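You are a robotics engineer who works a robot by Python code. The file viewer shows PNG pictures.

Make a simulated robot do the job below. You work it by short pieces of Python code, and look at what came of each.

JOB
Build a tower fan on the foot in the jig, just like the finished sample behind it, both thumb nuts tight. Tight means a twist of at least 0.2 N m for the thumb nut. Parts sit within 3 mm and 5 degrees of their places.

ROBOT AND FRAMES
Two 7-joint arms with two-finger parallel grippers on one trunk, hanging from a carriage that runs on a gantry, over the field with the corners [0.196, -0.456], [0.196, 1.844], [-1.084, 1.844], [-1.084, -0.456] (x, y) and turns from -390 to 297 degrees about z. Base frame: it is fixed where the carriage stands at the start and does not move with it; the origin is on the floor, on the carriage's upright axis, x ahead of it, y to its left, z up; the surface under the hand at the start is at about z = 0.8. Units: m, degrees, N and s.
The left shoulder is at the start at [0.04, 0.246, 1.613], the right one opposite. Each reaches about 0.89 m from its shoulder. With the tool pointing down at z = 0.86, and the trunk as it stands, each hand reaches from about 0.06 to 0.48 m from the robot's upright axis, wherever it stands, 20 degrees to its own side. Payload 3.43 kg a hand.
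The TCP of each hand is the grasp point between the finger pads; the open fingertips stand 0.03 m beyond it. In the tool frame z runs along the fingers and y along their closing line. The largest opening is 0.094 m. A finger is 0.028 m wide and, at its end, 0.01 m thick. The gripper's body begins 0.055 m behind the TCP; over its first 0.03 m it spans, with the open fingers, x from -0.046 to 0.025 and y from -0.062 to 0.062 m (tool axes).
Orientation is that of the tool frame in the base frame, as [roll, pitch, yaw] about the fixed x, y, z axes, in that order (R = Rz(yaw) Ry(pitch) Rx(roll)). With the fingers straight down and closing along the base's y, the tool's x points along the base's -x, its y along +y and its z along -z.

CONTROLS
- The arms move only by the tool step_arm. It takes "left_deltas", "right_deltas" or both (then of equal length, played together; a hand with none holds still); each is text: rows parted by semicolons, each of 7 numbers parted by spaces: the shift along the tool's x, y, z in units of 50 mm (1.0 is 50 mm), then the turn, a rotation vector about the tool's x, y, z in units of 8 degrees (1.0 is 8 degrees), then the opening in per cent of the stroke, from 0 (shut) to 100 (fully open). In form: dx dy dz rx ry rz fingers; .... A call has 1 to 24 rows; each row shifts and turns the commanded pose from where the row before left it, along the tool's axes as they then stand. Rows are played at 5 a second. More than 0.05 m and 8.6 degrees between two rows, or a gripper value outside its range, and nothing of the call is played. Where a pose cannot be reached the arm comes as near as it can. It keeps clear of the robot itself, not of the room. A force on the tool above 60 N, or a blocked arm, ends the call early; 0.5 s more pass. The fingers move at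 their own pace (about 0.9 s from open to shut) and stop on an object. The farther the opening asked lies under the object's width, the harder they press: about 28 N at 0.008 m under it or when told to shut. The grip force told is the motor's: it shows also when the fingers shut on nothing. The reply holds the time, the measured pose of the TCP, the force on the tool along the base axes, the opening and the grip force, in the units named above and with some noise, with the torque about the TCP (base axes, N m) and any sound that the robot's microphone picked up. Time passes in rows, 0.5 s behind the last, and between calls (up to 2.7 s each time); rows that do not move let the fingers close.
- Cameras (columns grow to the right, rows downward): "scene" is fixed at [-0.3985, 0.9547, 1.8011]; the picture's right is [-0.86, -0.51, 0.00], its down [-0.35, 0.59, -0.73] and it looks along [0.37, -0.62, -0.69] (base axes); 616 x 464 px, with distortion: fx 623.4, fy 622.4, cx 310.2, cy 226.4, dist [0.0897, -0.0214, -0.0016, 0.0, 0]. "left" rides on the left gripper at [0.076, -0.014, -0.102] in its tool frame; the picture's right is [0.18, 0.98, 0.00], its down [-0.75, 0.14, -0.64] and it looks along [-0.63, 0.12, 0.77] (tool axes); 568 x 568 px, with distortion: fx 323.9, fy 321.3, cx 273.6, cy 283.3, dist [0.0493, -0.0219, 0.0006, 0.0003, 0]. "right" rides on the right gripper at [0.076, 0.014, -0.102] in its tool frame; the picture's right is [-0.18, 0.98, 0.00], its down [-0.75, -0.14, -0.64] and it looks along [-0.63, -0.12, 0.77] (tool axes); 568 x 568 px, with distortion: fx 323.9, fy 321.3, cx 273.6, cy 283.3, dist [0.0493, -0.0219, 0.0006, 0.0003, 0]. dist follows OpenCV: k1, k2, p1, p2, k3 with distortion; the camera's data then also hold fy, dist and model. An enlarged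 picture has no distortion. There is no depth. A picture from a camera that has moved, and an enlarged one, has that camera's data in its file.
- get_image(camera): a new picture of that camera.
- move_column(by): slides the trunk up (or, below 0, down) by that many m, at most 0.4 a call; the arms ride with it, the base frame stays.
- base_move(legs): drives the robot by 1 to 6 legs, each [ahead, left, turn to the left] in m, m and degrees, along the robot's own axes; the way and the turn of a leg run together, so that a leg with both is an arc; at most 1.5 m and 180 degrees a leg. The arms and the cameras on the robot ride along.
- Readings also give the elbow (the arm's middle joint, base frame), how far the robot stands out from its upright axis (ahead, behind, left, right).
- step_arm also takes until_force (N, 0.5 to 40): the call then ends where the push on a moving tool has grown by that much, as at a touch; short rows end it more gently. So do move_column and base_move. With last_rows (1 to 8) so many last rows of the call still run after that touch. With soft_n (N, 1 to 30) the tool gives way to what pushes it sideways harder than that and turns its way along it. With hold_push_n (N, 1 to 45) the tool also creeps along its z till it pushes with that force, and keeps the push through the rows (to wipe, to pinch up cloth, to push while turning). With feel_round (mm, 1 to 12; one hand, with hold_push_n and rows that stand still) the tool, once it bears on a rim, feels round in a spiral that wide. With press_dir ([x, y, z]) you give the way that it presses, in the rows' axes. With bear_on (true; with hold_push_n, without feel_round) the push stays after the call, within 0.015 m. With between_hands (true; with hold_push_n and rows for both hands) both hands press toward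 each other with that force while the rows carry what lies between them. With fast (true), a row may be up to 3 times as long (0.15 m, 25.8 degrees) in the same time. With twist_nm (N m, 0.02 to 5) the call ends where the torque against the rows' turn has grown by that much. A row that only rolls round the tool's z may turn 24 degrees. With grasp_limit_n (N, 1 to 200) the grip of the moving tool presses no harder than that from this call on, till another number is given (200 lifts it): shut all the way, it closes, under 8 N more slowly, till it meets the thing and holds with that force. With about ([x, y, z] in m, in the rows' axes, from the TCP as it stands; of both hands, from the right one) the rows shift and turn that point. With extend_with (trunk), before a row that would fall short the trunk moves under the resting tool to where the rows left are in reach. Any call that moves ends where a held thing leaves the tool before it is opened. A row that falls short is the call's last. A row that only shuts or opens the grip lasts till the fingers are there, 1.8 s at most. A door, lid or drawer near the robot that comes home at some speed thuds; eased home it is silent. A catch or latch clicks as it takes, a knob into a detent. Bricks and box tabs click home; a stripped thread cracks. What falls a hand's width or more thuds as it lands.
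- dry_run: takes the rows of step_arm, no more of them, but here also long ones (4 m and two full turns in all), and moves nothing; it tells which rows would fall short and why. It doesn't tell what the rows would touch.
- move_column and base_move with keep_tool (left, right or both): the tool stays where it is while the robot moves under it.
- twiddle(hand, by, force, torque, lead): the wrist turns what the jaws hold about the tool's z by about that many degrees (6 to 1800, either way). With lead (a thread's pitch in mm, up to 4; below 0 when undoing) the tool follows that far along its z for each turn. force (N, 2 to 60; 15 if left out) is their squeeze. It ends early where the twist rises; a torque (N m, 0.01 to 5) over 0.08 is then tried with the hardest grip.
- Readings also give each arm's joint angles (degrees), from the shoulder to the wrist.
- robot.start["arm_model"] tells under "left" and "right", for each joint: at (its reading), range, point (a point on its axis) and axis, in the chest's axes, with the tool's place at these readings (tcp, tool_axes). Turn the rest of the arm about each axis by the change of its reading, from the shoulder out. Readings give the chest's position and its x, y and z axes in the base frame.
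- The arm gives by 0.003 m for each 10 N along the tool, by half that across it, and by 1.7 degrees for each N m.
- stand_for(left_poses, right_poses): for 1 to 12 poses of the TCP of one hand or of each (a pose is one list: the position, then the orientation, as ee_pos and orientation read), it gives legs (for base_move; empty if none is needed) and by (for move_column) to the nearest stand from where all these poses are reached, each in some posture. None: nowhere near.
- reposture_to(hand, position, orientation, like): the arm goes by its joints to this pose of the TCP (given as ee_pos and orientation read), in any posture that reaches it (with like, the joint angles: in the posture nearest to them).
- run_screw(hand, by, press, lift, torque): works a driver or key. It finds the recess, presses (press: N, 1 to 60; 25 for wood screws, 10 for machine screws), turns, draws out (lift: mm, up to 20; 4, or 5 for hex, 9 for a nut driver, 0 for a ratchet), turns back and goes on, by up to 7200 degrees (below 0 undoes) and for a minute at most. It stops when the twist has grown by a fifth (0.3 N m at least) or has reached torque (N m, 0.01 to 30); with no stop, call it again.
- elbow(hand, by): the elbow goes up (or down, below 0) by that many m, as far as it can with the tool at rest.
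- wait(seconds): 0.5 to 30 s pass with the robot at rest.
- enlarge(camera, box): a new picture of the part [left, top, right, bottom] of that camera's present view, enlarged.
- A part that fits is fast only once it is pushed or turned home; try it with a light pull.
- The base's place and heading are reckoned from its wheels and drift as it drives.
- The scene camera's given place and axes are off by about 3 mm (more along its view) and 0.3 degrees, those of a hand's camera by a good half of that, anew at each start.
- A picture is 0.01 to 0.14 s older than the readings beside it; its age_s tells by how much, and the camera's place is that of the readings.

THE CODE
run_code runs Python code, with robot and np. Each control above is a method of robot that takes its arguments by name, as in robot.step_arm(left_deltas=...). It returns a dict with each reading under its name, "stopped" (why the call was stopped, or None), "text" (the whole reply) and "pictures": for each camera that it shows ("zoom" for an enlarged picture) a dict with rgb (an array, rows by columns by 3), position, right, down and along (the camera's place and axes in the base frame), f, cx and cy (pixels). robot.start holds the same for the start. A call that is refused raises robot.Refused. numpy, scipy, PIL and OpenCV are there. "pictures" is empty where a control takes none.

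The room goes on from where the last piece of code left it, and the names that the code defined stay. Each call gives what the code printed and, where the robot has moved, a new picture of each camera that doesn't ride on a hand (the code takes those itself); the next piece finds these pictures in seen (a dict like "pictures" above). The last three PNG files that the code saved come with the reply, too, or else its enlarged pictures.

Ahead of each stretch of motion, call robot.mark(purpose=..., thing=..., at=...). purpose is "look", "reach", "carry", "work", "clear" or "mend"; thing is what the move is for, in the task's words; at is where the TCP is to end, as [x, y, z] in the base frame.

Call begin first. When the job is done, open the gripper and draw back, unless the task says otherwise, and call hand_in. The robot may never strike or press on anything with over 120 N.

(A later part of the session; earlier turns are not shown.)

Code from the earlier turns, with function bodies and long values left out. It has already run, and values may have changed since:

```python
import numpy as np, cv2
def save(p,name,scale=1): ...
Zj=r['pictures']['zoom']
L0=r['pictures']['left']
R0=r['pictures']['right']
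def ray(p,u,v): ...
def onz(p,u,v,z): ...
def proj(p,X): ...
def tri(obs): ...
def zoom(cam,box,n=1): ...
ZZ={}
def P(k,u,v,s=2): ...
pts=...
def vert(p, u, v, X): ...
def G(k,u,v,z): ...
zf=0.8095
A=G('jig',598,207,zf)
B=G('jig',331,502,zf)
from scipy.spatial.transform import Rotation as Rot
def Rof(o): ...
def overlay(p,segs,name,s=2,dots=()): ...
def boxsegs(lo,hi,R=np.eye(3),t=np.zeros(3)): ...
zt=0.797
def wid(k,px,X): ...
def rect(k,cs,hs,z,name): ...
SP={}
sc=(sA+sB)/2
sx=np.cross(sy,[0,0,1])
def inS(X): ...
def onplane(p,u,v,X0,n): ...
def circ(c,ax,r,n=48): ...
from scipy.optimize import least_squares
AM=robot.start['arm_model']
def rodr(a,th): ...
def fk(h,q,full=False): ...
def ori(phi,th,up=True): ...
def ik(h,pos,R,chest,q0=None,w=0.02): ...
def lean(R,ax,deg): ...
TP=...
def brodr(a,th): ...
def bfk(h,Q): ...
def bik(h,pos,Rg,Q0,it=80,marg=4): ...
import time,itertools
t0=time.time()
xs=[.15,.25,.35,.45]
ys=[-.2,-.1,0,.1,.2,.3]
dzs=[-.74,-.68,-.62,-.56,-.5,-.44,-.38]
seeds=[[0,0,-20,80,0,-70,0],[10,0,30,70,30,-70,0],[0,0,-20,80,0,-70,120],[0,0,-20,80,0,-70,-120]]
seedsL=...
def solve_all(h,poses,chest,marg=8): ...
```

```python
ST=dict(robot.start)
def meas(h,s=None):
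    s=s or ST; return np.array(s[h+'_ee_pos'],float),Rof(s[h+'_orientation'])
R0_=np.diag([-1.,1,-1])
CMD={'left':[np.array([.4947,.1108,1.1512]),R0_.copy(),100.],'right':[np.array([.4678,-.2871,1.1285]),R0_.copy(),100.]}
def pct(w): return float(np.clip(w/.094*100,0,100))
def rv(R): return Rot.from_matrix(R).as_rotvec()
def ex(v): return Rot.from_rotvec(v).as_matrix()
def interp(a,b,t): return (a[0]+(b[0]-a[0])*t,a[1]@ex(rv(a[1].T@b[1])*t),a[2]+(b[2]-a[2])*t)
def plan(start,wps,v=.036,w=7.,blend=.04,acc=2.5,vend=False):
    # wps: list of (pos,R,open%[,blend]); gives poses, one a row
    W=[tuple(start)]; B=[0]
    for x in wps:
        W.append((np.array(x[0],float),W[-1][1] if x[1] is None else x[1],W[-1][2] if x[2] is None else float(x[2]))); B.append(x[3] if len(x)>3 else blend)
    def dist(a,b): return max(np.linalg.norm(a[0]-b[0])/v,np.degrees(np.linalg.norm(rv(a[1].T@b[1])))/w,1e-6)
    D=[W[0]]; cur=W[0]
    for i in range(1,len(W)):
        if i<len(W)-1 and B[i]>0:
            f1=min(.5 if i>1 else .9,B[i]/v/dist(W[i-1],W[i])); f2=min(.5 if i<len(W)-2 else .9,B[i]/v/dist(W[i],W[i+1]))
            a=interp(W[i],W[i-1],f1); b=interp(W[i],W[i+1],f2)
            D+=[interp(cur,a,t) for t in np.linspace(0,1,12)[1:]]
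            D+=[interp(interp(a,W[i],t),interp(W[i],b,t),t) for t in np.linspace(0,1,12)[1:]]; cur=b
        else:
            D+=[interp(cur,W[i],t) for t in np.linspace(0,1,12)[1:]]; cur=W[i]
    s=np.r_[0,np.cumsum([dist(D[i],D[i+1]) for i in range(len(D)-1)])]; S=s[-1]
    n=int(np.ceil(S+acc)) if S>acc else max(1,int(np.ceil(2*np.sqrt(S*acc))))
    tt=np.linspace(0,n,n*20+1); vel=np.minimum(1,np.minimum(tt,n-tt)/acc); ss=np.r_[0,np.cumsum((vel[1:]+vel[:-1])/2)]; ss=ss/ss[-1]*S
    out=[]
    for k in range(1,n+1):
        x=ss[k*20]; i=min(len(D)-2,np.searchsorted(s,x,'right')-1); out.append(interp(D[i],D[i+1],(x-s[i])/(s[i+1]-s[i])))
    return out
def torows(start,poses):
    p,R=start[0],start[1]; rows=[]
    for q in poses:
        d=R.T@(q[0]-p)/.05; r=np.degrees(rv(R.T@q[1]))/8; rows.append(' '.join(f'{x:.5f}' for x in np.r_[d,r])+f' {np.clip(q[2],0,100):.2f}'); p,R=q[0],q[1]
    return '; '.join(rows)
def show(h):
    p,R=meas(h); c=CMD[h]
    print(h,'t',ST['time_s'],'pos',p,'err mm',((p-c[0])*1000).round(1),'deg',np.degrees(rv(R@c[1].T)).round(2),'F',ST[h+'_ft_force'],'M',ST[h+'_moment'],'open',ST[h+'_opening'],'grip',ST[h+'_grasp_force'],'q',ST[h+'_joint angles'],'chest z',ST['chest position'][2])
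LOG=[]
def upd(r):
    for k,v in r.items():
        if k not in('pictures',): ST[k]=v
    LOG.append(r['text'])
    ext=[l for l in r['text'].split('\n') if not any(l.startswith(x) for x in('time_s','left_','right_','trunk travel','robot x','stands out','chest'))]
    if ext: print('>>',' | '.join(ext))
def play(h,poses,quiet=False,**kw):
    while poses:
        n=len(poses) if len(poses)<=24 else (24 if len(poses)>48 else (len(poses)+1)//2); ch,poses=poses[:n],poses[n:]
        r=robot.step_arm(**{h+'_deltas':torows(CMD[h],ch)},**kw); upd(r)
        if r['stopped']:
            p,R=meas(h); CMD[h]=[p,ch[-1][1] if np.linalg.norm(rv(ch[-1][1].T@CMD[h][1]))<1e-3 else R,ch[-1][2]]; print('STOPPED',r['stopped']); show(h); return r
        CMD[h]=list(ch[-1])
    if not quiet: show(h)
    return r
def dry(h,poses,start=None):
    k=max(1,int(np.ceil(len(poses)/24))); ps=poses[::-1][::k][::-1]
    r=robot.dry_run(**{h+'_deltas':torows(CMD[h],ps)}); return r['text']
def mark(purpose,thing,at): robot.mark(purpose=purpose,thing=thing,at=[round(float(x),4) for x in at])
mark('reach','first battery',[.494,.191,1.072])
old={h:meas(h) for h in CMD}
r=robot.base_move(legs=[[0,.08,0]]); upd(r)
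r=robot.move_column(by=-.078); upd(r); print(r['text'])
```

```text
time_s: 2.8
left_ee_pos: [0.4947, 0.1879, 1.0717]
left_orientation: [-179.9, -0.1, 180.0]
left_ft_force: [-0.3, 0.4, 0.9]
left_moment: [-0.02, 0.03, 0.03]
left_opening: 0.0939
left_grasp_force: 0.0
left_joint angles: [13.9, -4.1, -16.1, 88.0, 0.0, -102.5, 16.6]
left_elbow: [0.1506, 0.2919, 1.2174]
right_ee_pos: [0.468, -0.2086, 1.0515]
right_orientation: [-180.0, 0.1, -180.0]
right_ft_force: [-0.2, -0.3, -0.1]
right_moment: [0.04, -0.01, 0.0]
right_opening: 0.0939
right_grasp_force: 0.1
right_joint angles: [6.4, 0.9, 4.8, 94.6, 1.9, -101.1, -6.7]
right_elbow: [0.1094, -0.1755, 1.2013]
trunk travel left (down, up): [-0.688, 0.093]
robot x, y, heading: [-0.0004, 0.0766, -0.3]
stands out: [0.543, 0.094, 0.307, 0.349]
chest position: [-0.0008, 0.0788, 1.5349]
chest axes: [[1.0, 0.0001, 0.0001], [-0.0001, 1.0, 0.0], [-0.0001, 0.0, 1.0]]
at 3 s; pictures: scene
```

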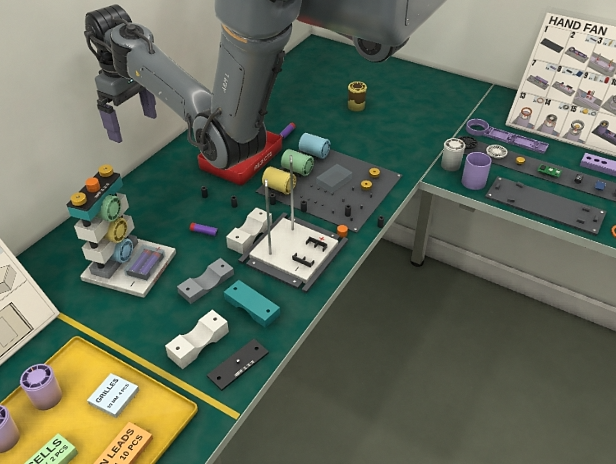

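```python
rs=[robot.get_image(camera='left') for i in range(6)]
print(rs[0].keys()); print(rs[0]['text'])
for r in rs: p=r['pictures']['left']; print(p['position'],p['along'],p['right'])
L1=rs[0]['pictures']['left']; save(L1,'a.png',1.6)
R1=robot.get_image(camera='right')['pictures']['right']; save(R1,'b.png',1.6); print(R1['position'],R1['along'])
Z=zoom('scene',[70,0,210,150],2); save(Z,'c.png',2)
```

```text
dict_keys(['stopped', 'text', 'taken', 'pictures'])
taken
[0.4179 0.1746 1.1752] [ 0.6313  0.1187 -0.7664] [-0.1843  0.9829  0.0004]
[0.4179 0.1746 1.1752] [ 0.6313  0.1187 -0.7664] [-0.1843  0.9829  0.0004]
[0.4179 0.1746 1.1752] [ 0.6313  0.1187 -0.7664] [-0.1843  0.9829  0.0004]
[0.4179 0.1746 1.1752] [ 0.6313  0.1187 -0.7664] [-0.1843  0.9829  0.0004]
[0.4179 0.1746 1.1752] [ 0.6313  0.1187 -0.7664] [-0.1843  0.9829  0.0004]
[0.4179 0.1746 1.1752] [ 0.6313  0.1187 -0.7664] [-0.1843  0.9829  0.0004]
[ 0.3921 -0.1948  1.1536] [ 0.6305 -0.1176 -0.7672]
at 3 s; pictures: a.png, b.png, c.png
```

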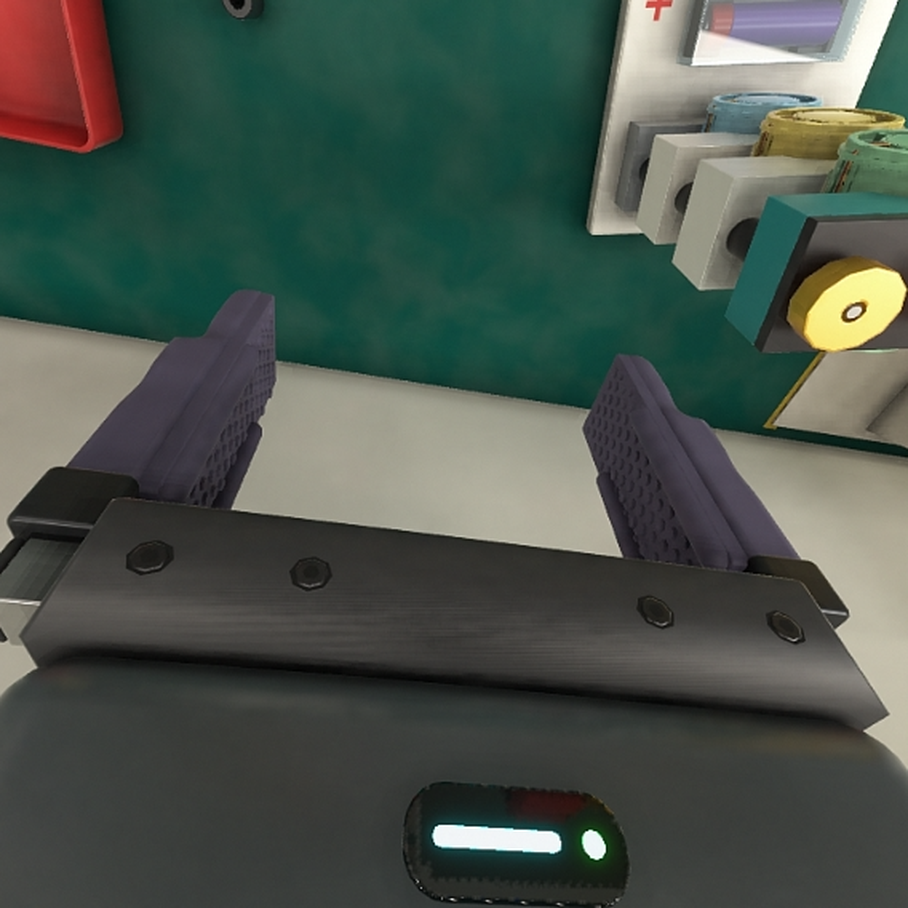

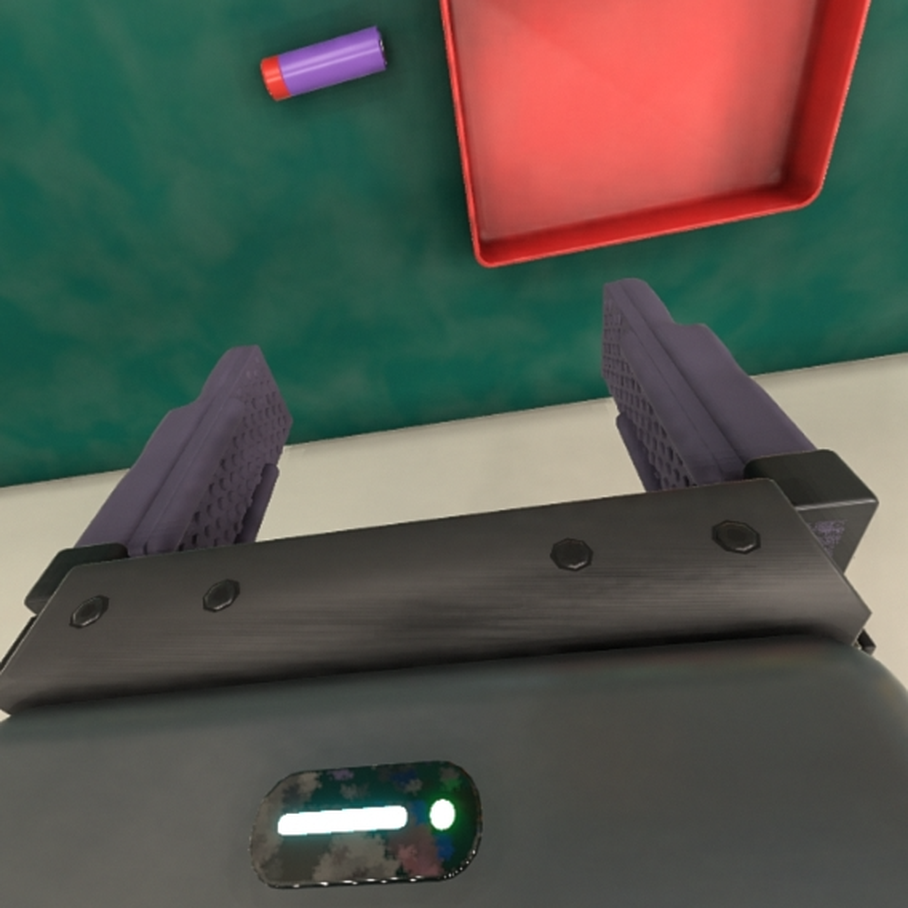

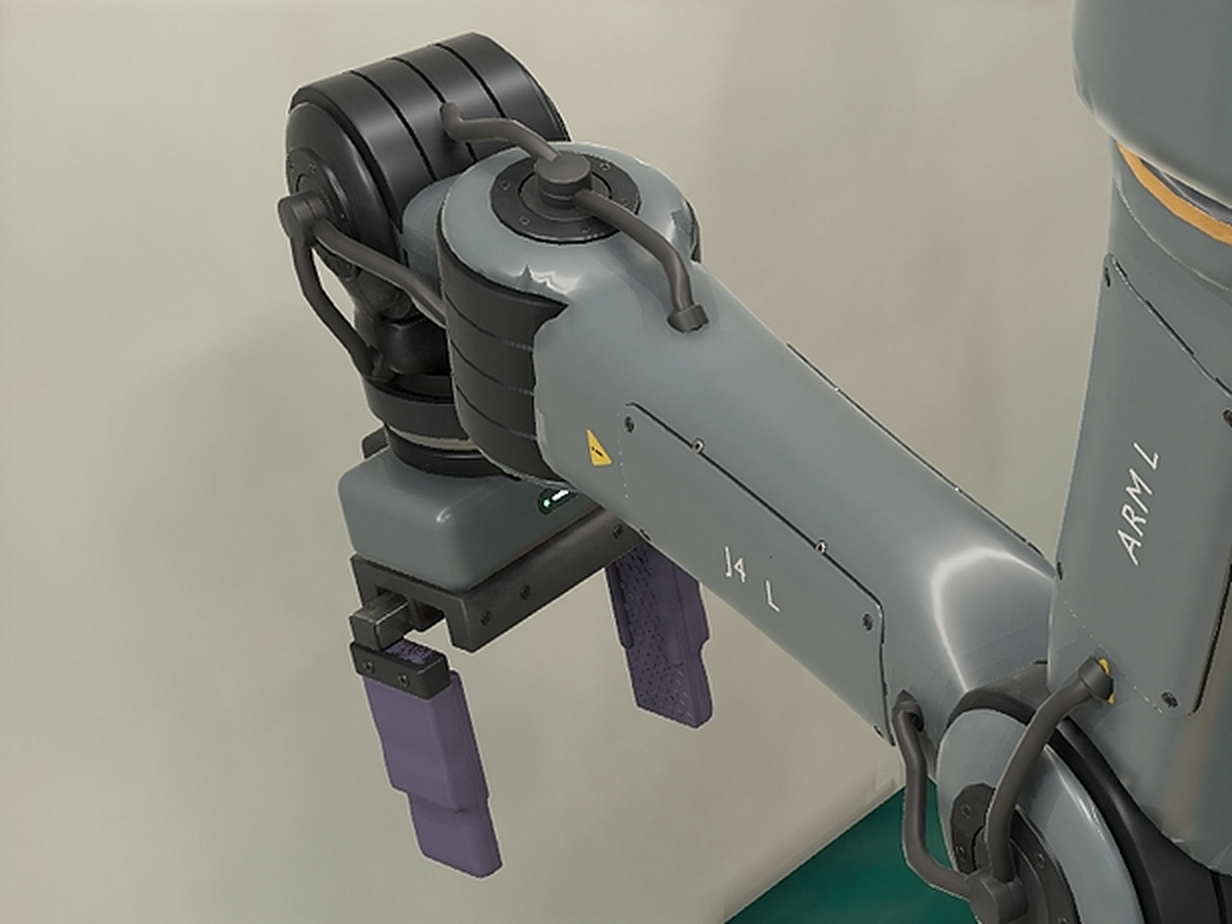

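```python
CMD['left'][0]=np.array([.4943,.1886,1.0730]); CMD['right'][0]=np.array([.4674,-.2090,1.0507])
def boxpts(lo,hi,d=.006):
    g=[np.linspace(lo[i],hi[i],max(2,int(np.ceil((hi[i]-lo[i])/d))+1)) for i in range(3)]
    X=np.array(np.meshgrid(*g,indexing='ij')).reshape(3,-1).T
    return X[(np.isclose(X,lo)|np.isclose(X,hi)).any(1)]
BODY={'rail':boxpts([-.025,-.056,-.075],[.025,.056,-.055]),'body':boxpts([-.03,-.055,-.11],[.028,.055,-.075]),'back':boxpts([-.048,-.03,-.12],[-.025,.03,-.07]),'wrist':boxpts([-.04,-.04,-.22],[.04,.04,-.11],.01)}
def handpts(h,op):
    a=op/100*.047; d=dict(BODY); cy=-.014 if h=='left' else .014
    d['cam']=boxpts([.058,cy-.022,-.128],[.098,cy+.022,-.09])
    d['tip']=np.r_[boxpts([-.014,a,.007],[.014,a+.01,.03],.004),boxpts([-.014,-a-.01,.007],[.014,-a,.03],.004)]
    d['fing']=np.r_[boxpts([-.015,a,-.055],[.015,a+.015,.007]),boxpts([-.015,-a-.015,-.055],[.015,-a,.007])]
    return d
OBS={}
def obox(n,c,half,ang,z0,z1): OBS[n]=('b',np.array([c[0],c[1],(z0+z1)/2]),np.array([half[0],half[1],(z1-z0)/2]),rodr([0,0,1],np.radians(ang)))
def ocyl(n,c,r,z0,z1): OBS[n]=('c',np.array([c[0],c[1],(z0+z1)/2]),np.array([r,(z1-z0)/2]),np.eye(3))
def obar(n,c): OBS[n]=('c',np.array(c),np.array([.0265,.034]),rodr([0,1,0],np.pi/2))
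def sdf(o,X):
    Y=(X-o[1])@o[3]
    q=np.abs(Y)-o[2] if o[0]=='b' else np.c_[np.hypot(Y[:,0],Y[:,1]),np.abs(Y[:,2])]-o[2]
    return np.linalg.norm(np.maximum(q,0),axis=1)+np.minimum(q.max(1),0)
obox('table',[.3,0],[.32,1],0,.7,zt); obox('wall',[.72,0],[.1,2],0,.7,2); obox('foot',[.138,.128],[.075,.07],0,zt,zf); obox('jig',[.138,.128],[.088,.093],0,zt,zt+.008)
ocyl('rodR',A,.003,zf,1.022); ocyl('rodL',B,.003,zf,1.022)
obox('sample',sc,[.036,.06],11.5,zt,1.026); obox('samplefoot',sc-.04*sx,[.076,.071],11.5,zt,.832)
obox('grey',[.2476,.3073],[.058,.022],76,zt,zt+.02); obox('teal',[.1272,.3106],[.058,.022],-9,zt,zt+.024); obox('whiteA',[.1633,.4392],[.058,.022],78.7,zt,zt+.034); obox('whiteB',[.2518,.1391],[.058,.022],89.6,zt,zt+.034); obox('plate',[.069,.4389],[.058,.022],76,zt,zt+.006); ocyl('post',[.069,.4389],.003,zt,zt+.017)
for k,v in SP.items(): ocyl(k,v,.0075,zt,v[2])
ocyl('knob',[.073,.025],.012,zt,.815); ocyl('nut1',[.1,-.147],.014,zt,.817); ocyl('nut2',[.105,-.202],.014,zt,.817); obox('cover',[.1807,-.1295],[.039,.026],77.6,zt,.822)
obar('blue',[.2847,-.2068,.8255]); obar('green',[.2858,-.1218,.8255]); obar('yellow',[.2869,-.0364,.8255]); obox('mat',[.187,-.119],[.143,.125],0,zt,zt+.003)
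tc=[G(Zj,*((np.array(q)+.5)*2-.5),zt+.03) for q in [(62,98),(172,6),(274,46),(168,140)]]; print('tray',tc); tc=np.array(tc)
obox('tray',(tc.min(0)+tc.max(0))/2,(tc.max(0)-tc.min(0))/2+.003,0,zt,zt+.032)
obox('bat1',[.3486,.1839],[.033,.009],14.4,zt,zt+.018); obox('bat2',[.3978,-.2488],[.033,.009],-88.5,zt,zt+.018)
def check(h,poses,skip=(),thr=.012,held=None,arm=True):
    worst={}; q=np.array(ST[h+'_joint angles'],float)[None]; ch=np.array(ST['chest position']); emax=0
    for i,(p,R,op) in enumerate(poses):
        d=handpts(h,op); d={k:v@R.T+p for k,v in d.items()}
        if held is not None: d['held']=held@R.T+p
        rad={}
        if arm:
            q,e=bik(h,(p-ch)[None],R[None],q,12,1); emax=max(emax,e[0]); J=bfk(h,q)[2][0]+ch
            d['forearm']=np.linspace(J[3],J[4],12); d['wr']=np.linspace(J[4],J[5],4); rad={'forearm':.06,'wr':.06}
        for k,X in d.items():
            for n,o in OBS.items():
                if n in skip: continue
                if np.linalg.norm(o[1]-p)>.45+np.max(o[2]): continue
                m=sdf(o,X).min()-rad.get(k,0)
                if m<thr and m<worst.get((k,n),(9,))[0]: worst[(k,n)]=(m,i)
    print('check',h,len(poses),'rows; ik err',round(emax,1),'q end',q[0].round(0),'; near:',', '.join(f'{k}-{n} {m*1000:.0f}@{i}' for (k,n),(m,i) in sorted(worst.items(),key=lambda x:x[1][0])))
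def play2(pl,pr,**kw):
    n=max(len(pl),len(pr)); pl=pl+[pl[-1]]*(n-len(pl)); pr=pr+[pr[-1]]*(n-len(pr)); assert n<=24
    r=robot.step_arm(left_deltas=torows(CMD['left'],pl),right_deltas=torows(CMD['right'],pr),**kw); upd(r)
    if r['stopped']: print('STOPPED',r['stopped'])
    else: CMD['left']=list(pl[-1]); CMD['right']=list(pr[-1])
    show('left'); show('right'); return r
pl=plan(CMD['left'],[([.36,.184,1.0],ori(190,0),pct(.05)),([.3486,.1839,.885],ori(194.4,0),pct(.036))],blend=.06)
pr=plan(CMD['right'],[([.3978,-.2488,.885],ori(-88.5,0),pct(.036))])
check('left',pl); check('right',pr); print(dry('left',pl)); print(dry('right',pr))
```

```text
tray [array([ 0.5091, -0.004 ,  0.827 ]), array([ 0.5096, -0.1941,  0.827 ]), array([ 0.3753, -0.1885,  0.827 ]), array([ 0.3786, -0.0037,  0.827 ])]
check left 10 rows; ik err 0.0 q end [ -6.   1. -24.  81.   7. -76.  31.] ; near: 
check right 16 rows; ik err 0.0 q end [  0.  11.   6.  73. -36. -71. -63.] ; near: 
every row is in reach
every row is in reach
at 3 s; pictures: scene
```

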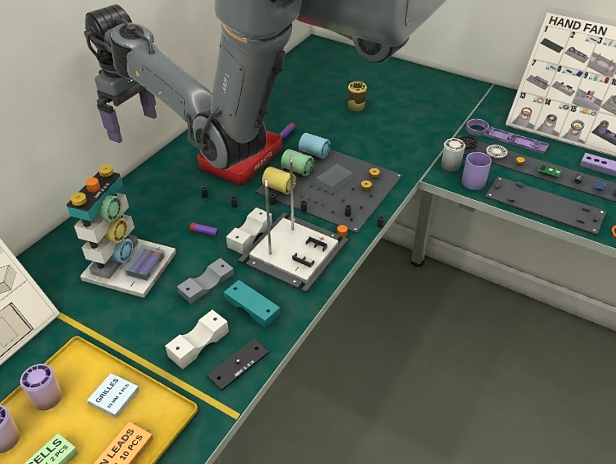

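```python
mark('reach','batteries',pl[-1][0])
play2(pl,pr)
def pic(h): return robot.get_image(camera=h)['pictures'][h]
L2=pic('left'); R2=pic('right'); save(L2,'a.png',2); save(R2,'b.png',2)
Z=zoom('scene',[150,60,354,260],2); save(Z,'c.png',2)
```

```text
>> left joints allow a turn about the tool's z of: [350.0, -70.0] | right joints allow a turn about the tool's z of: [170.0, -220.0]
left t 6.5 pos [0.3481 0.1844 0.8855] err mm [-0.5  0.5  0.5] deg [-0.1  -0.02 -0.  ] F [0.7, 0.2, 0.5] M [0.01, 0.0, 0.0] open 0.0363 grip 0.0 q [-6.0, 0.5, -23.7, 81.3, 7.6, -75.5, 30.7] chest z 1.5349
right t 6.5 pos [ 0.3976 -0.2479  0.8836] err mm [-0.2  0.9 -1.4] deg [-0.09 -0.2  -0.1 ] F [0.2, 0.5, 0.5] M [-0.03, 0.03, -0.03] open 0.037 grip 0.1 q [0.3, 11.5, 5.5, 73.0, -36.8, -70.7, -61.8] chest z 1.5349
at 7 s; pictures: scene, a.png, b.png, c.png
```

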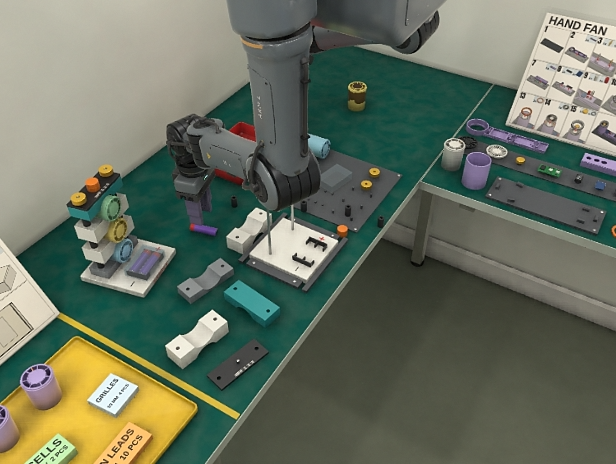

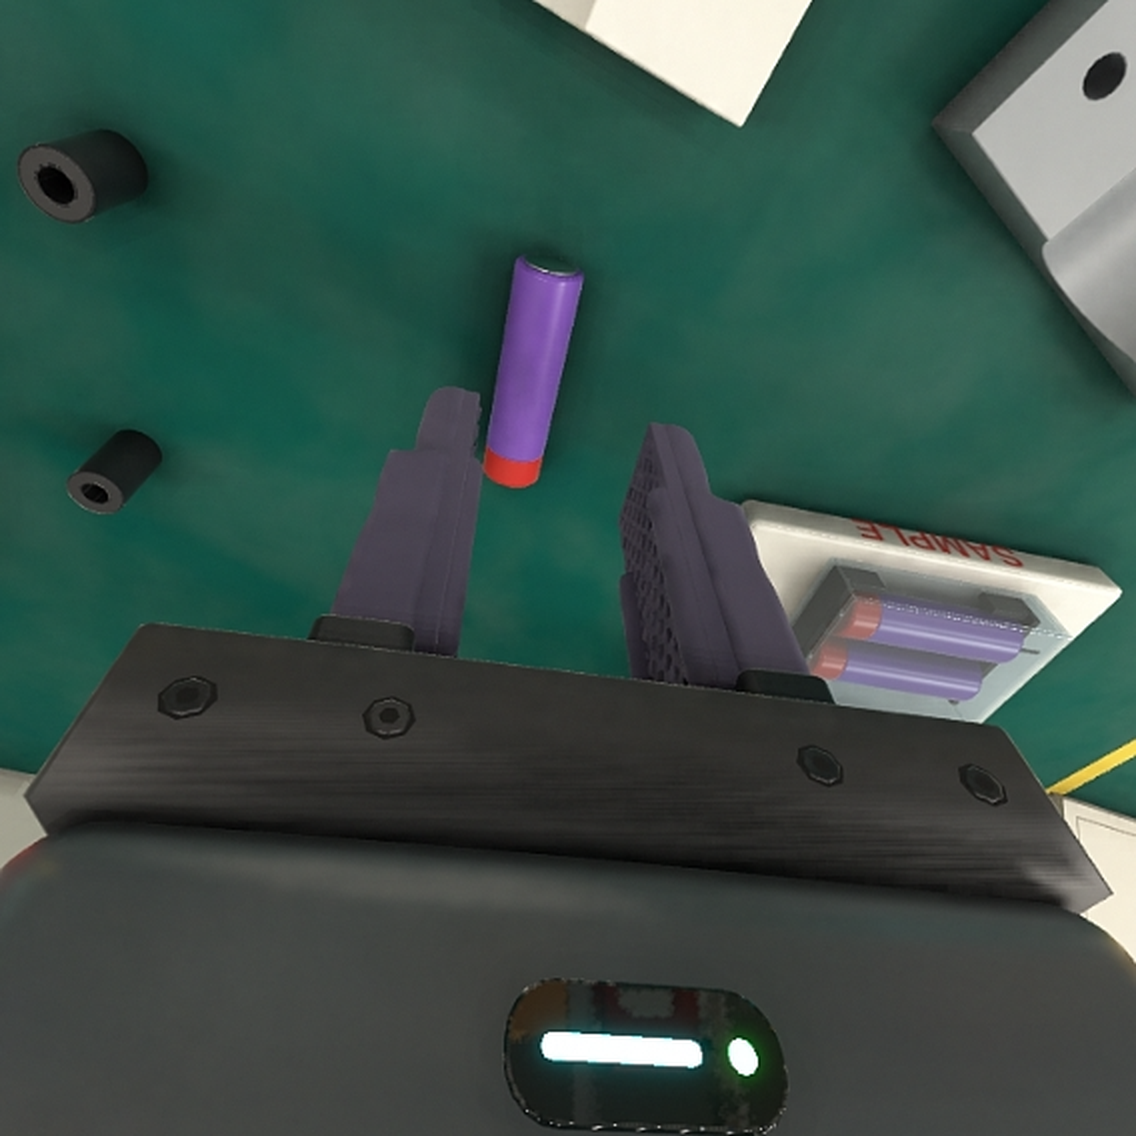

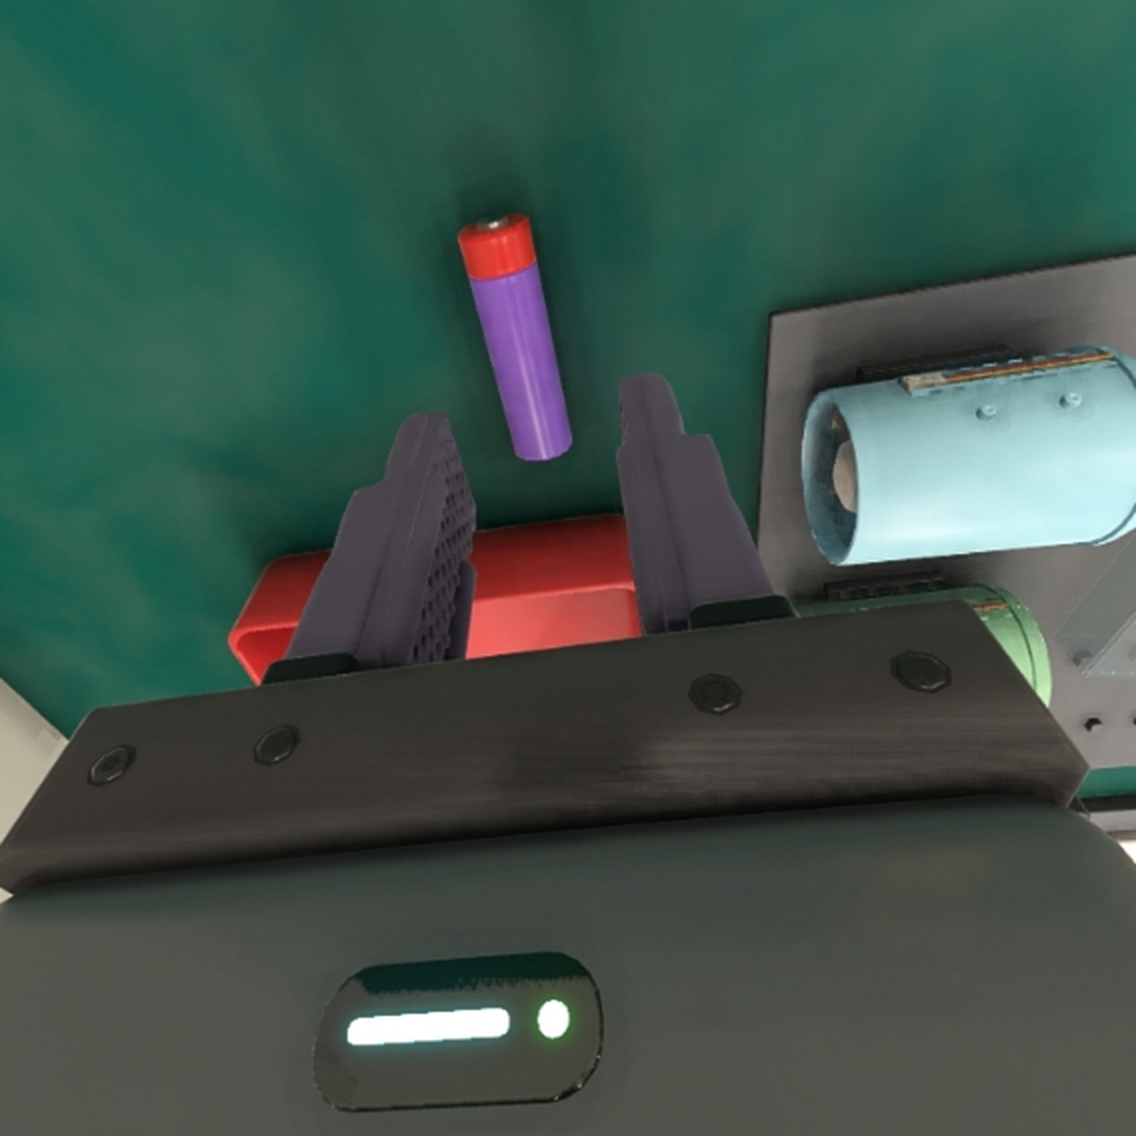

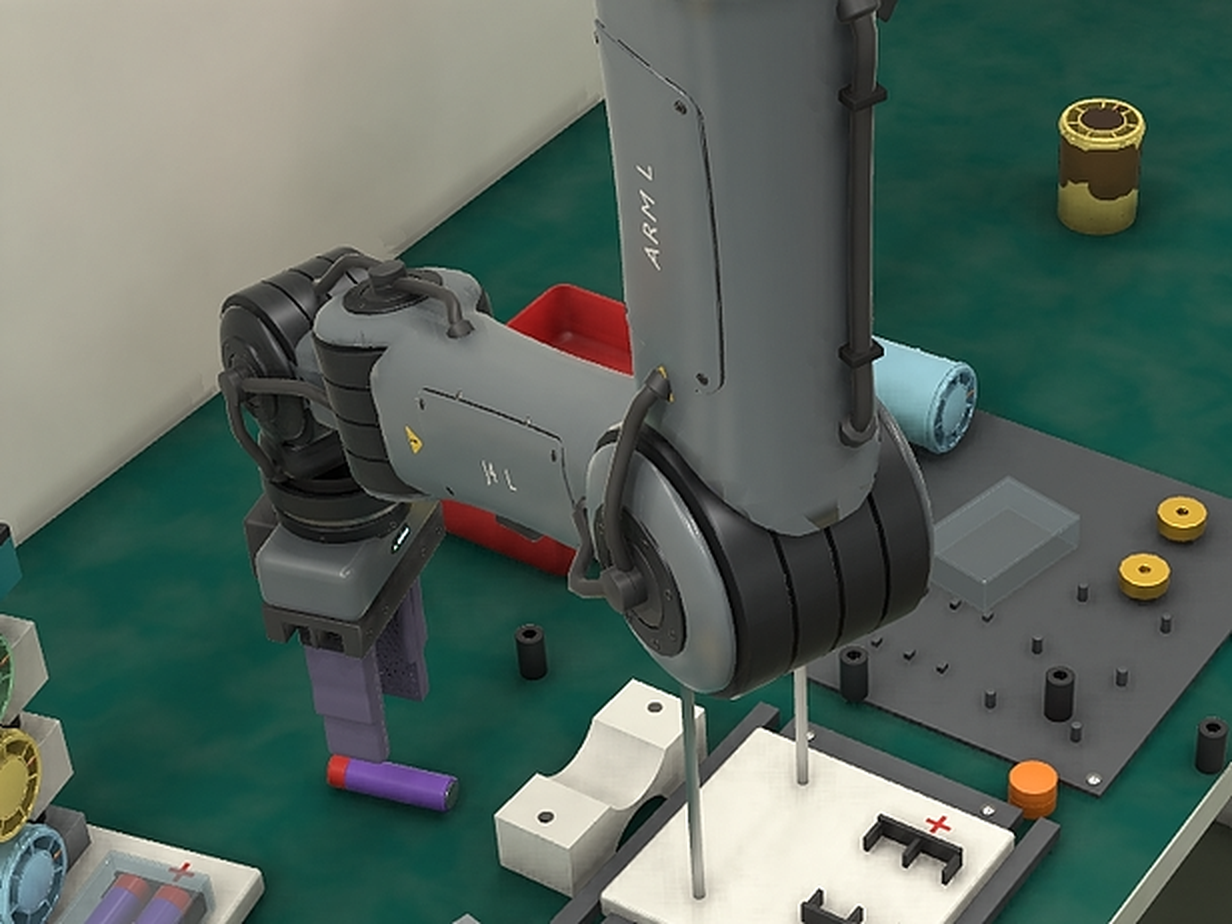

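```python
ZZ['L2b']=zoom('left',[190,110,390,310],2); save(ZZ['L2b'],'a.png',2)
ZZ['R2b']=zoom('right',[170,90,370,290],2); save(ZZ['R2b'],'b.png',2)
ZZ['R2c']=zoom('right',[368,110,568,310],2); save(ZZ['R2c'],'c.png',2)
```

```text
at 7 s; pictures: a.png, b.png, c.png
```

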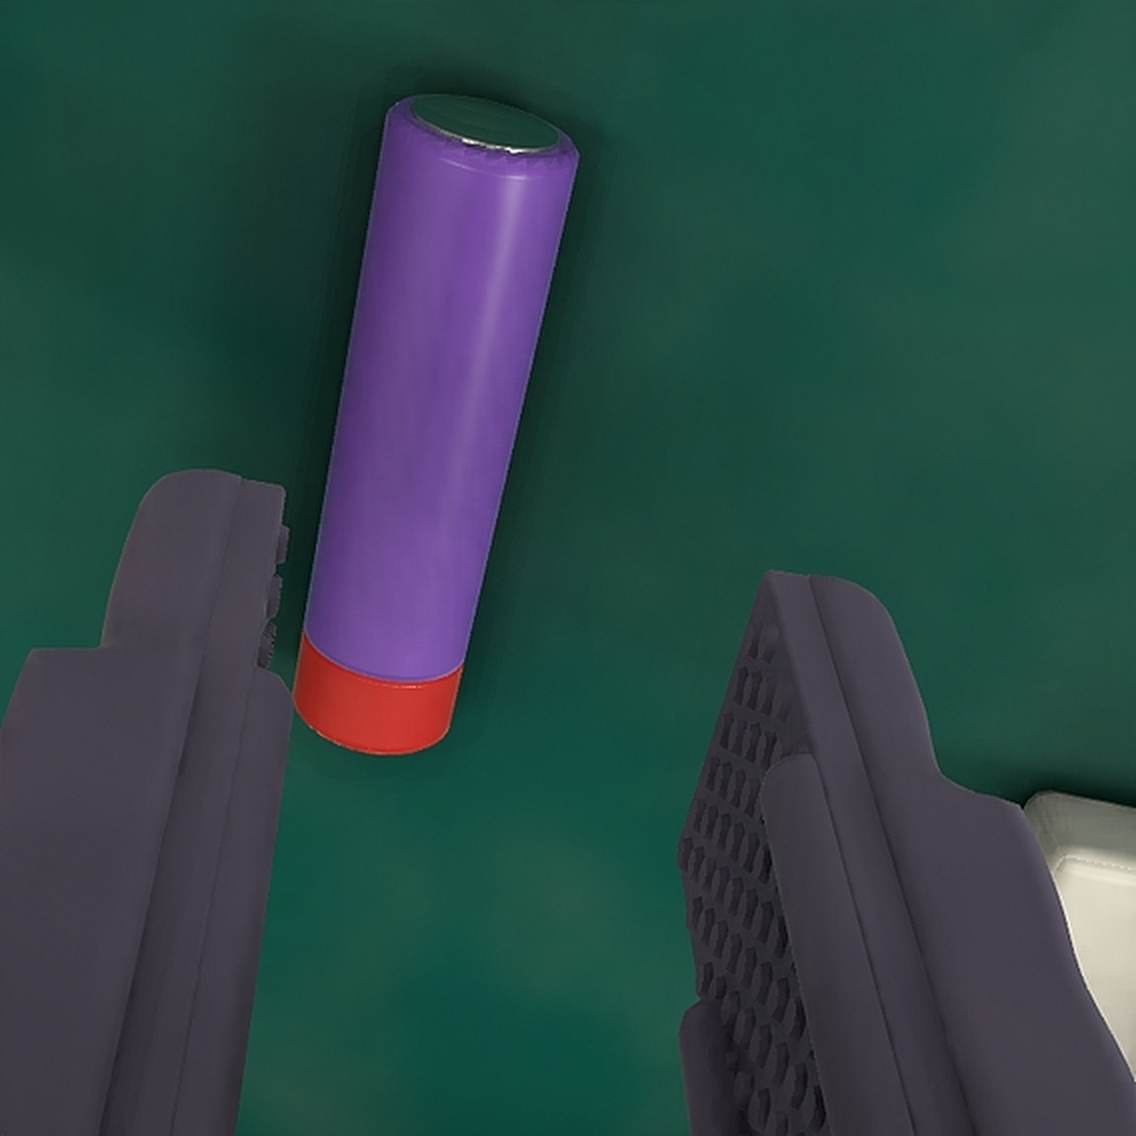

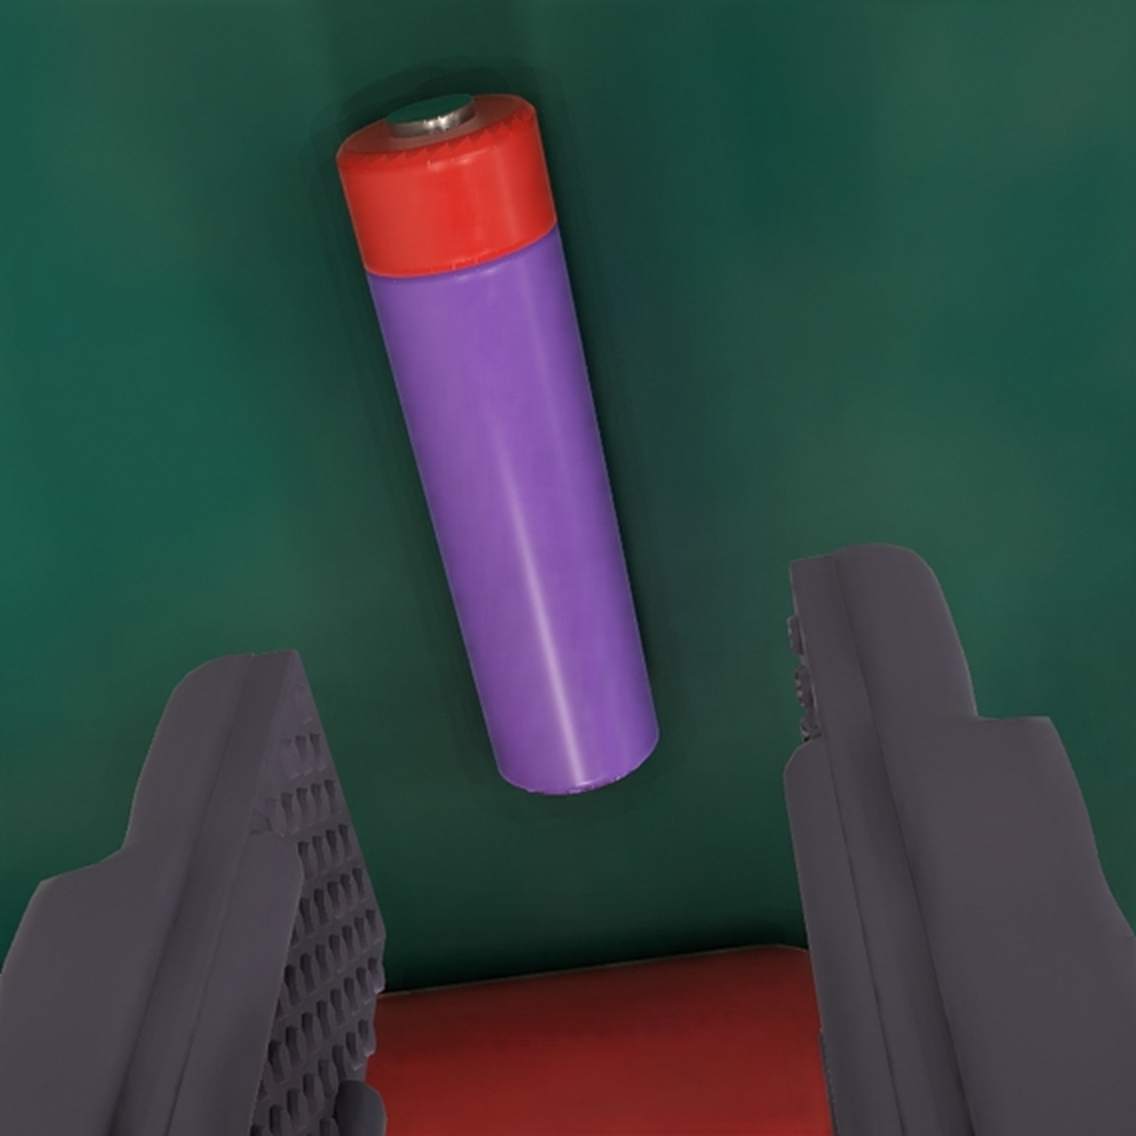

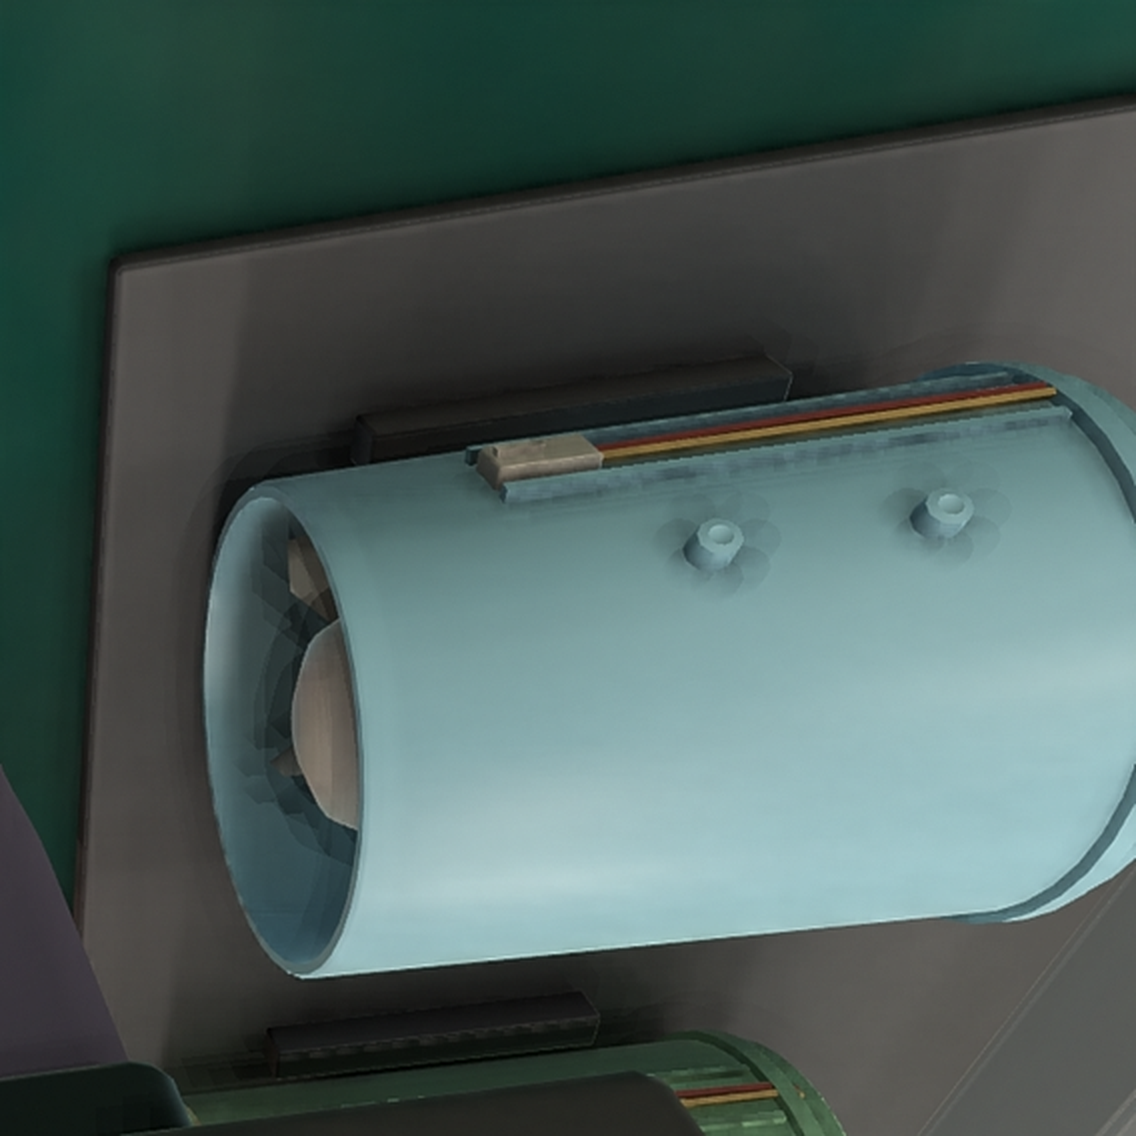

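```python
def camR(p): 
    M=np.stack([p['right'],p['down'],p['along']],1).astype(float); U,_,Vt=np.linalg.svd(M); return U@Vt
def camname(p): return 'scene' if p['position'][2]>1.7 else p['_h']
for p in (L0,L1,L2,ZZ['sL'],ZZ['L2b']): p['_h']='left'
for p in (R0,R1,R2,ZZ['R2b'],ZZ['R2c']): p['_h']='right'
_zoom=zoom
def zoom(cam,box,n=1):
    p=_zoom(cam,box,n); p['_h']=cam; return p
MS={'left':[],'right':[]}
def pic(h):
    p=robot.get_image(camera=h)['pictures'][h]; p['_h']=h
    if h!='scene':
        t,R=meas(h); MS[h].append(np.r_[R.T@(p['position']-t),rv(R.T@camR(p)@MR[h].T)])
    return p
def mountR(s):
    a,b=np.radians([10.55,40]); al=np.array([-np.sin(b)*np.cos(a),s*np.sin(b)*np.sin(a),np.cos(b)]); ri=np.array([s*np.sin(a),np.cos(a),0]); return np.stack([ri,np.cross(al,ri),al],1)
MR={'left':mountR(1),'right':mountR(-1)}; MT={'left':np.array([.0758,-.0141,-.1025]),'right':np.array([.0758,.0141,-.1025])}
pic('left'); pic('right'); print(MS)
COR={'scene':np.zeros(6),'left':np.zeros(6),'right':np.zeros(6)}
def C(p,cor=None):
    c=(cor or COR)[camname(p)]; R=camR(p); q=dict(p); q['position']=p['position']+R@c[:3]; R=R@ex(c[3:]); q['right'],q['down'],q['along']=R.T; return q
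def toolof(p):
    h=p['_h']; R=camR(p)@MR[h].T; return p['position']-R@MT[h],R
def Q(p,u,v,s): return P(p,u,v,s)
OB={k:list(v) for k,v in pts.items()}
for k,q in dict(rodtop=(854,312),platetop=(812,219),tealbot=(770,197),w2top=(738,175),w2bot=(707,158),w1top=(688,151),w1bot=(654,135)).items(): OB[k].append(P(L1,*q,1.6))
OB['wBc']=[P('white',509,681),P(L2,741,126)]
OB['gc']=[P('grey',529,141),P(L2,972,133)]
OB['gh']=[P('grey',553,229),P(L2,1104,76)]
OB['S2']=[P('white',599,210),P(L2,56,184)]
OB['S1']=[P('white',243,97),P(L2,95,493),P(L0,401,33,1.6)]
OB['b1n']=[P('white',398,626),P('L2b',485,122)]
OB['b2n']=[P('barrels',378,177),P(R1,382,48,1.6)]
OB['lug1']=[P('barrels',815,169),P('R2c',720,533)]
OB['lug2']=[P('barrels',886,194),P('R2c',950,503)]
FO=[(P('L2b',285,489),1,-.01815),(P('L2b',766,572),1,.01815),(P('L2b',679,852),-1,.01815),
(P(L0,274,295,1.6),1,-.04695),(P(L0,275,389,1.6),-1,-.04695),(P(L0,617,355,1.6),1,.04695),(P(L0,584,430,1.6),-1,.04695),
(P('R2b',298,651),1,-.0185),(P('R2b',791,563),1,.0185),(P('R2b',386,945),-1,-.0185),
(P(R0,258,347,1.6),1,-.04695),(P(R0,292,418,1.6),-1,-.04695),(P(R0,604,287,1.6),1,.04695),(P(R0,602,365,1.6),-1,.04695)]
XP={}
def BA(verbose=True):
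    names=list(OB); X0=np.array([tri([(C(p),u,v) for p,u,v in OB[k]])[0] for k in names])
    def nray(p,u,v): return camR(p).T@ray(p,u,v)[1]
    ob=[(i,camname(p),np.array(p['position']),camR(p),nray(p,u,v)) for i,k in enumerate(names) for p,u,v in OB[k]]
    fo=[(p['_h'],nray(p,u,v),sx_,a) for (p,u,v),sx_,a in FO]; cams=['scene','left','right']
    def f(x):
        cor={c:x[6*i:6*i+6] for i,c in enumerate(cams)}; E={c:ex(cor[c][3:]) for c in cams}; fw,fz,fa=x[18:21]; X=x[21:].reshape(-1,3); r=[]
        for i,c,o,R,d in ob:
            v=E[c].T@(R.T@(X[i]-o)-cor[c][:3]); r+=list(np.cross(v,d)/(.0003 if c=='scene' else .00025+.0006*np.linalg.norm(v)))
        for c,d,s,a in fo:
            v=E[c].T@(MR[c].T@(np.array([s*fw,a+np.sign(a)*fa,fz])-MT[c])-cor[c][:3]); r+=list(np.cross(v,d)/.0004)
        r+=list(cor['scene']/np.r_[.003,.003,.006,[np.radians(.3)]*3])
        for c in cams[1:]: r+=list(cor[c]/np.r_[.0017,.0017,.003,[np.radians(.17)]*3])
        return np.array(r+[(fw-.014)/.001,(fz-.03)/.001,fa/.001])
    s=least_squares(f,np.r_[COR['scene'],COR['left'],COR['right'],.014,.03,0,X0.ravel()],x_scale=.001,loss='soft_l1',f_scale=1.5)
    for i,c in enumerate(cams): COR[c]=s.x[6*i:6*i+6]; print(c,(COR[c][:3]*1000).round(2),np.degrees(COR[c][3:]).round(3))
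    print('finger',s.x[18:21]*1000,'cost',s.cost)
    for k,X in zip(names,s.x[21:].reshape(-1,3)):
        XP[k]=X
        if verbose: print(k,X,[round(np.linalg.norm(np.cross(X-ray(C(p),u,v)[0],ray(C(p),u,v)[1]))*1000,2) for p,u,v in OB[k]])
    if verbose: print('finger res',np.linalg.norm(s.fun[3*len(ob):3*len(ob)+3*len(fo)].reshape(-1,3),axis=1)*.4)
BA()
```

```text
{'left': [array([ 0.0756, -0.016 , -0.1014, -0.0021, -0.0009, -0.0013])], 'right': [array([ 0.0771,  0.0137, -0.1029, -0.0036, -0.0001,  0.0015])]}
scene [-0.48  0.18  9.12] [ 0.251  0.043 -0.154]
left [-2.3  -1.13  0.32] [0.152 0.255 0.161]
right [1.39 1.28 1.  ] [ 0.006 -0.049  0.035]
finger [13.5448 29.7698  0.7905] cost 62.88531481165566
plus [0.3927 0.2858 0.8153] [np.float64(0.09), np.float64(0.41)]
rodtop [0.4625 0.3089 1.0249] [np.float64(0.07), np.float64(0.27), np.float64(0.14)]
platetop [0.4438 0.2922 1.0091] [np.float64(0.23), np.float64(0.86), np.float64(1.33)]
tealtop [0.4435 0.293  1.0038] [np.float64(0.27), np.float64(0.52)]
tealbot [0.4435 0.2929 0.9806] [np.float64(0.1), np.float64(0.33), np.float64(0.14)]
w2top [0.4432 0.2929 0.9545] [np.float64(0.19), np.float64(0.63), np.float64(1.13)]
w2bot [0.4426 0.2934 0.9218] [np.float64(0.06), np.float64(1.42), np.float64(0.92)]
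w1top [0.4433 0.2934 0.8953] [np.float64(0.27), np.float64(1.57), np.float64(3.11)]
w1bot [0.4435 0.2923 0.861 ] [np.float64(0.21), np.float64(0.4), np.float64(0.89)]
gtop [0.4433 0.2927 0.8351] [np.float64(0.11), np.float64(0.47)]
gbot [0.4432 0.2926 0.815 ] [np.float64(0.13), np.float64(0.33)]
covtop [0.4133 0.306  0.8367] [np.float64(0.03), np.float64(0.0)]
wBc [0.2772 0.1897 0.831 ] [np.float64(0.18), np.float64(0.2)]
gc [0.2578 0.2389 0.8176] [np.float64(0.06), np.float64(0.04)]
gh [0.2394 0.2556 0.8176] [np.float64(0.01), np.float64(0.04)]
S2 [0.3482 0.0653 0.8238] [np.float64(0.14), np.float64(0.16)]
S1 [0.4303 0.0747 0.8246] [np.float64(0.04), np.float64(0.04), np.float64(0.07)]
b1n [0.3212 0.1696 0.807 ] [np.float64(0.16), np.float64(0.19)]
b2n [ 0.4014 -0.2248  0.8069] [np.float64(0.11), np.float64(0.17)]
lug1 [ 0.2925 -0.2359  0.8418] [np.float64(0.04), np.float64(0.11)]
lug2 [ 0.2743 -0.2357  0.8419] [np.float64(0.06), np.float64(0.14)]
finger res [0.2308 0.1794 0.1278 0.4786 1.6006 0.2508 0.2976 0.14   0.0626 1.0381 0.4217 1.0765 0.5394 2.4057]
at 7 s; pictures: none, as the robot has not moved
```

```python
def crop(p,box,s,name,dots=(),segs=(),cor=True):
    x0,y0,x1,y1=box; q=dict(C(p) if cor else p); q['rgb']=p['rgb'][y0:y1,x0:x1]; q['cx']=p['cx']-x0; q['cy']=p['cy']-y0
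    overlay(q,list(segs),name,s,dots); 
def crp(p,box,u,v,s): return (p,(u+.5)/s-.5+box[0],(v+.5)/s-.5+box[1])
crop(L1,[358,0,568,230],5,'a.png')
crop(L2,[350,290,568,380],5,'b.png')
crop(L0,[150,150,450,320],4,'c.png')
```

```text
at 7 s; pictures: a.png, b.png, c.png
```

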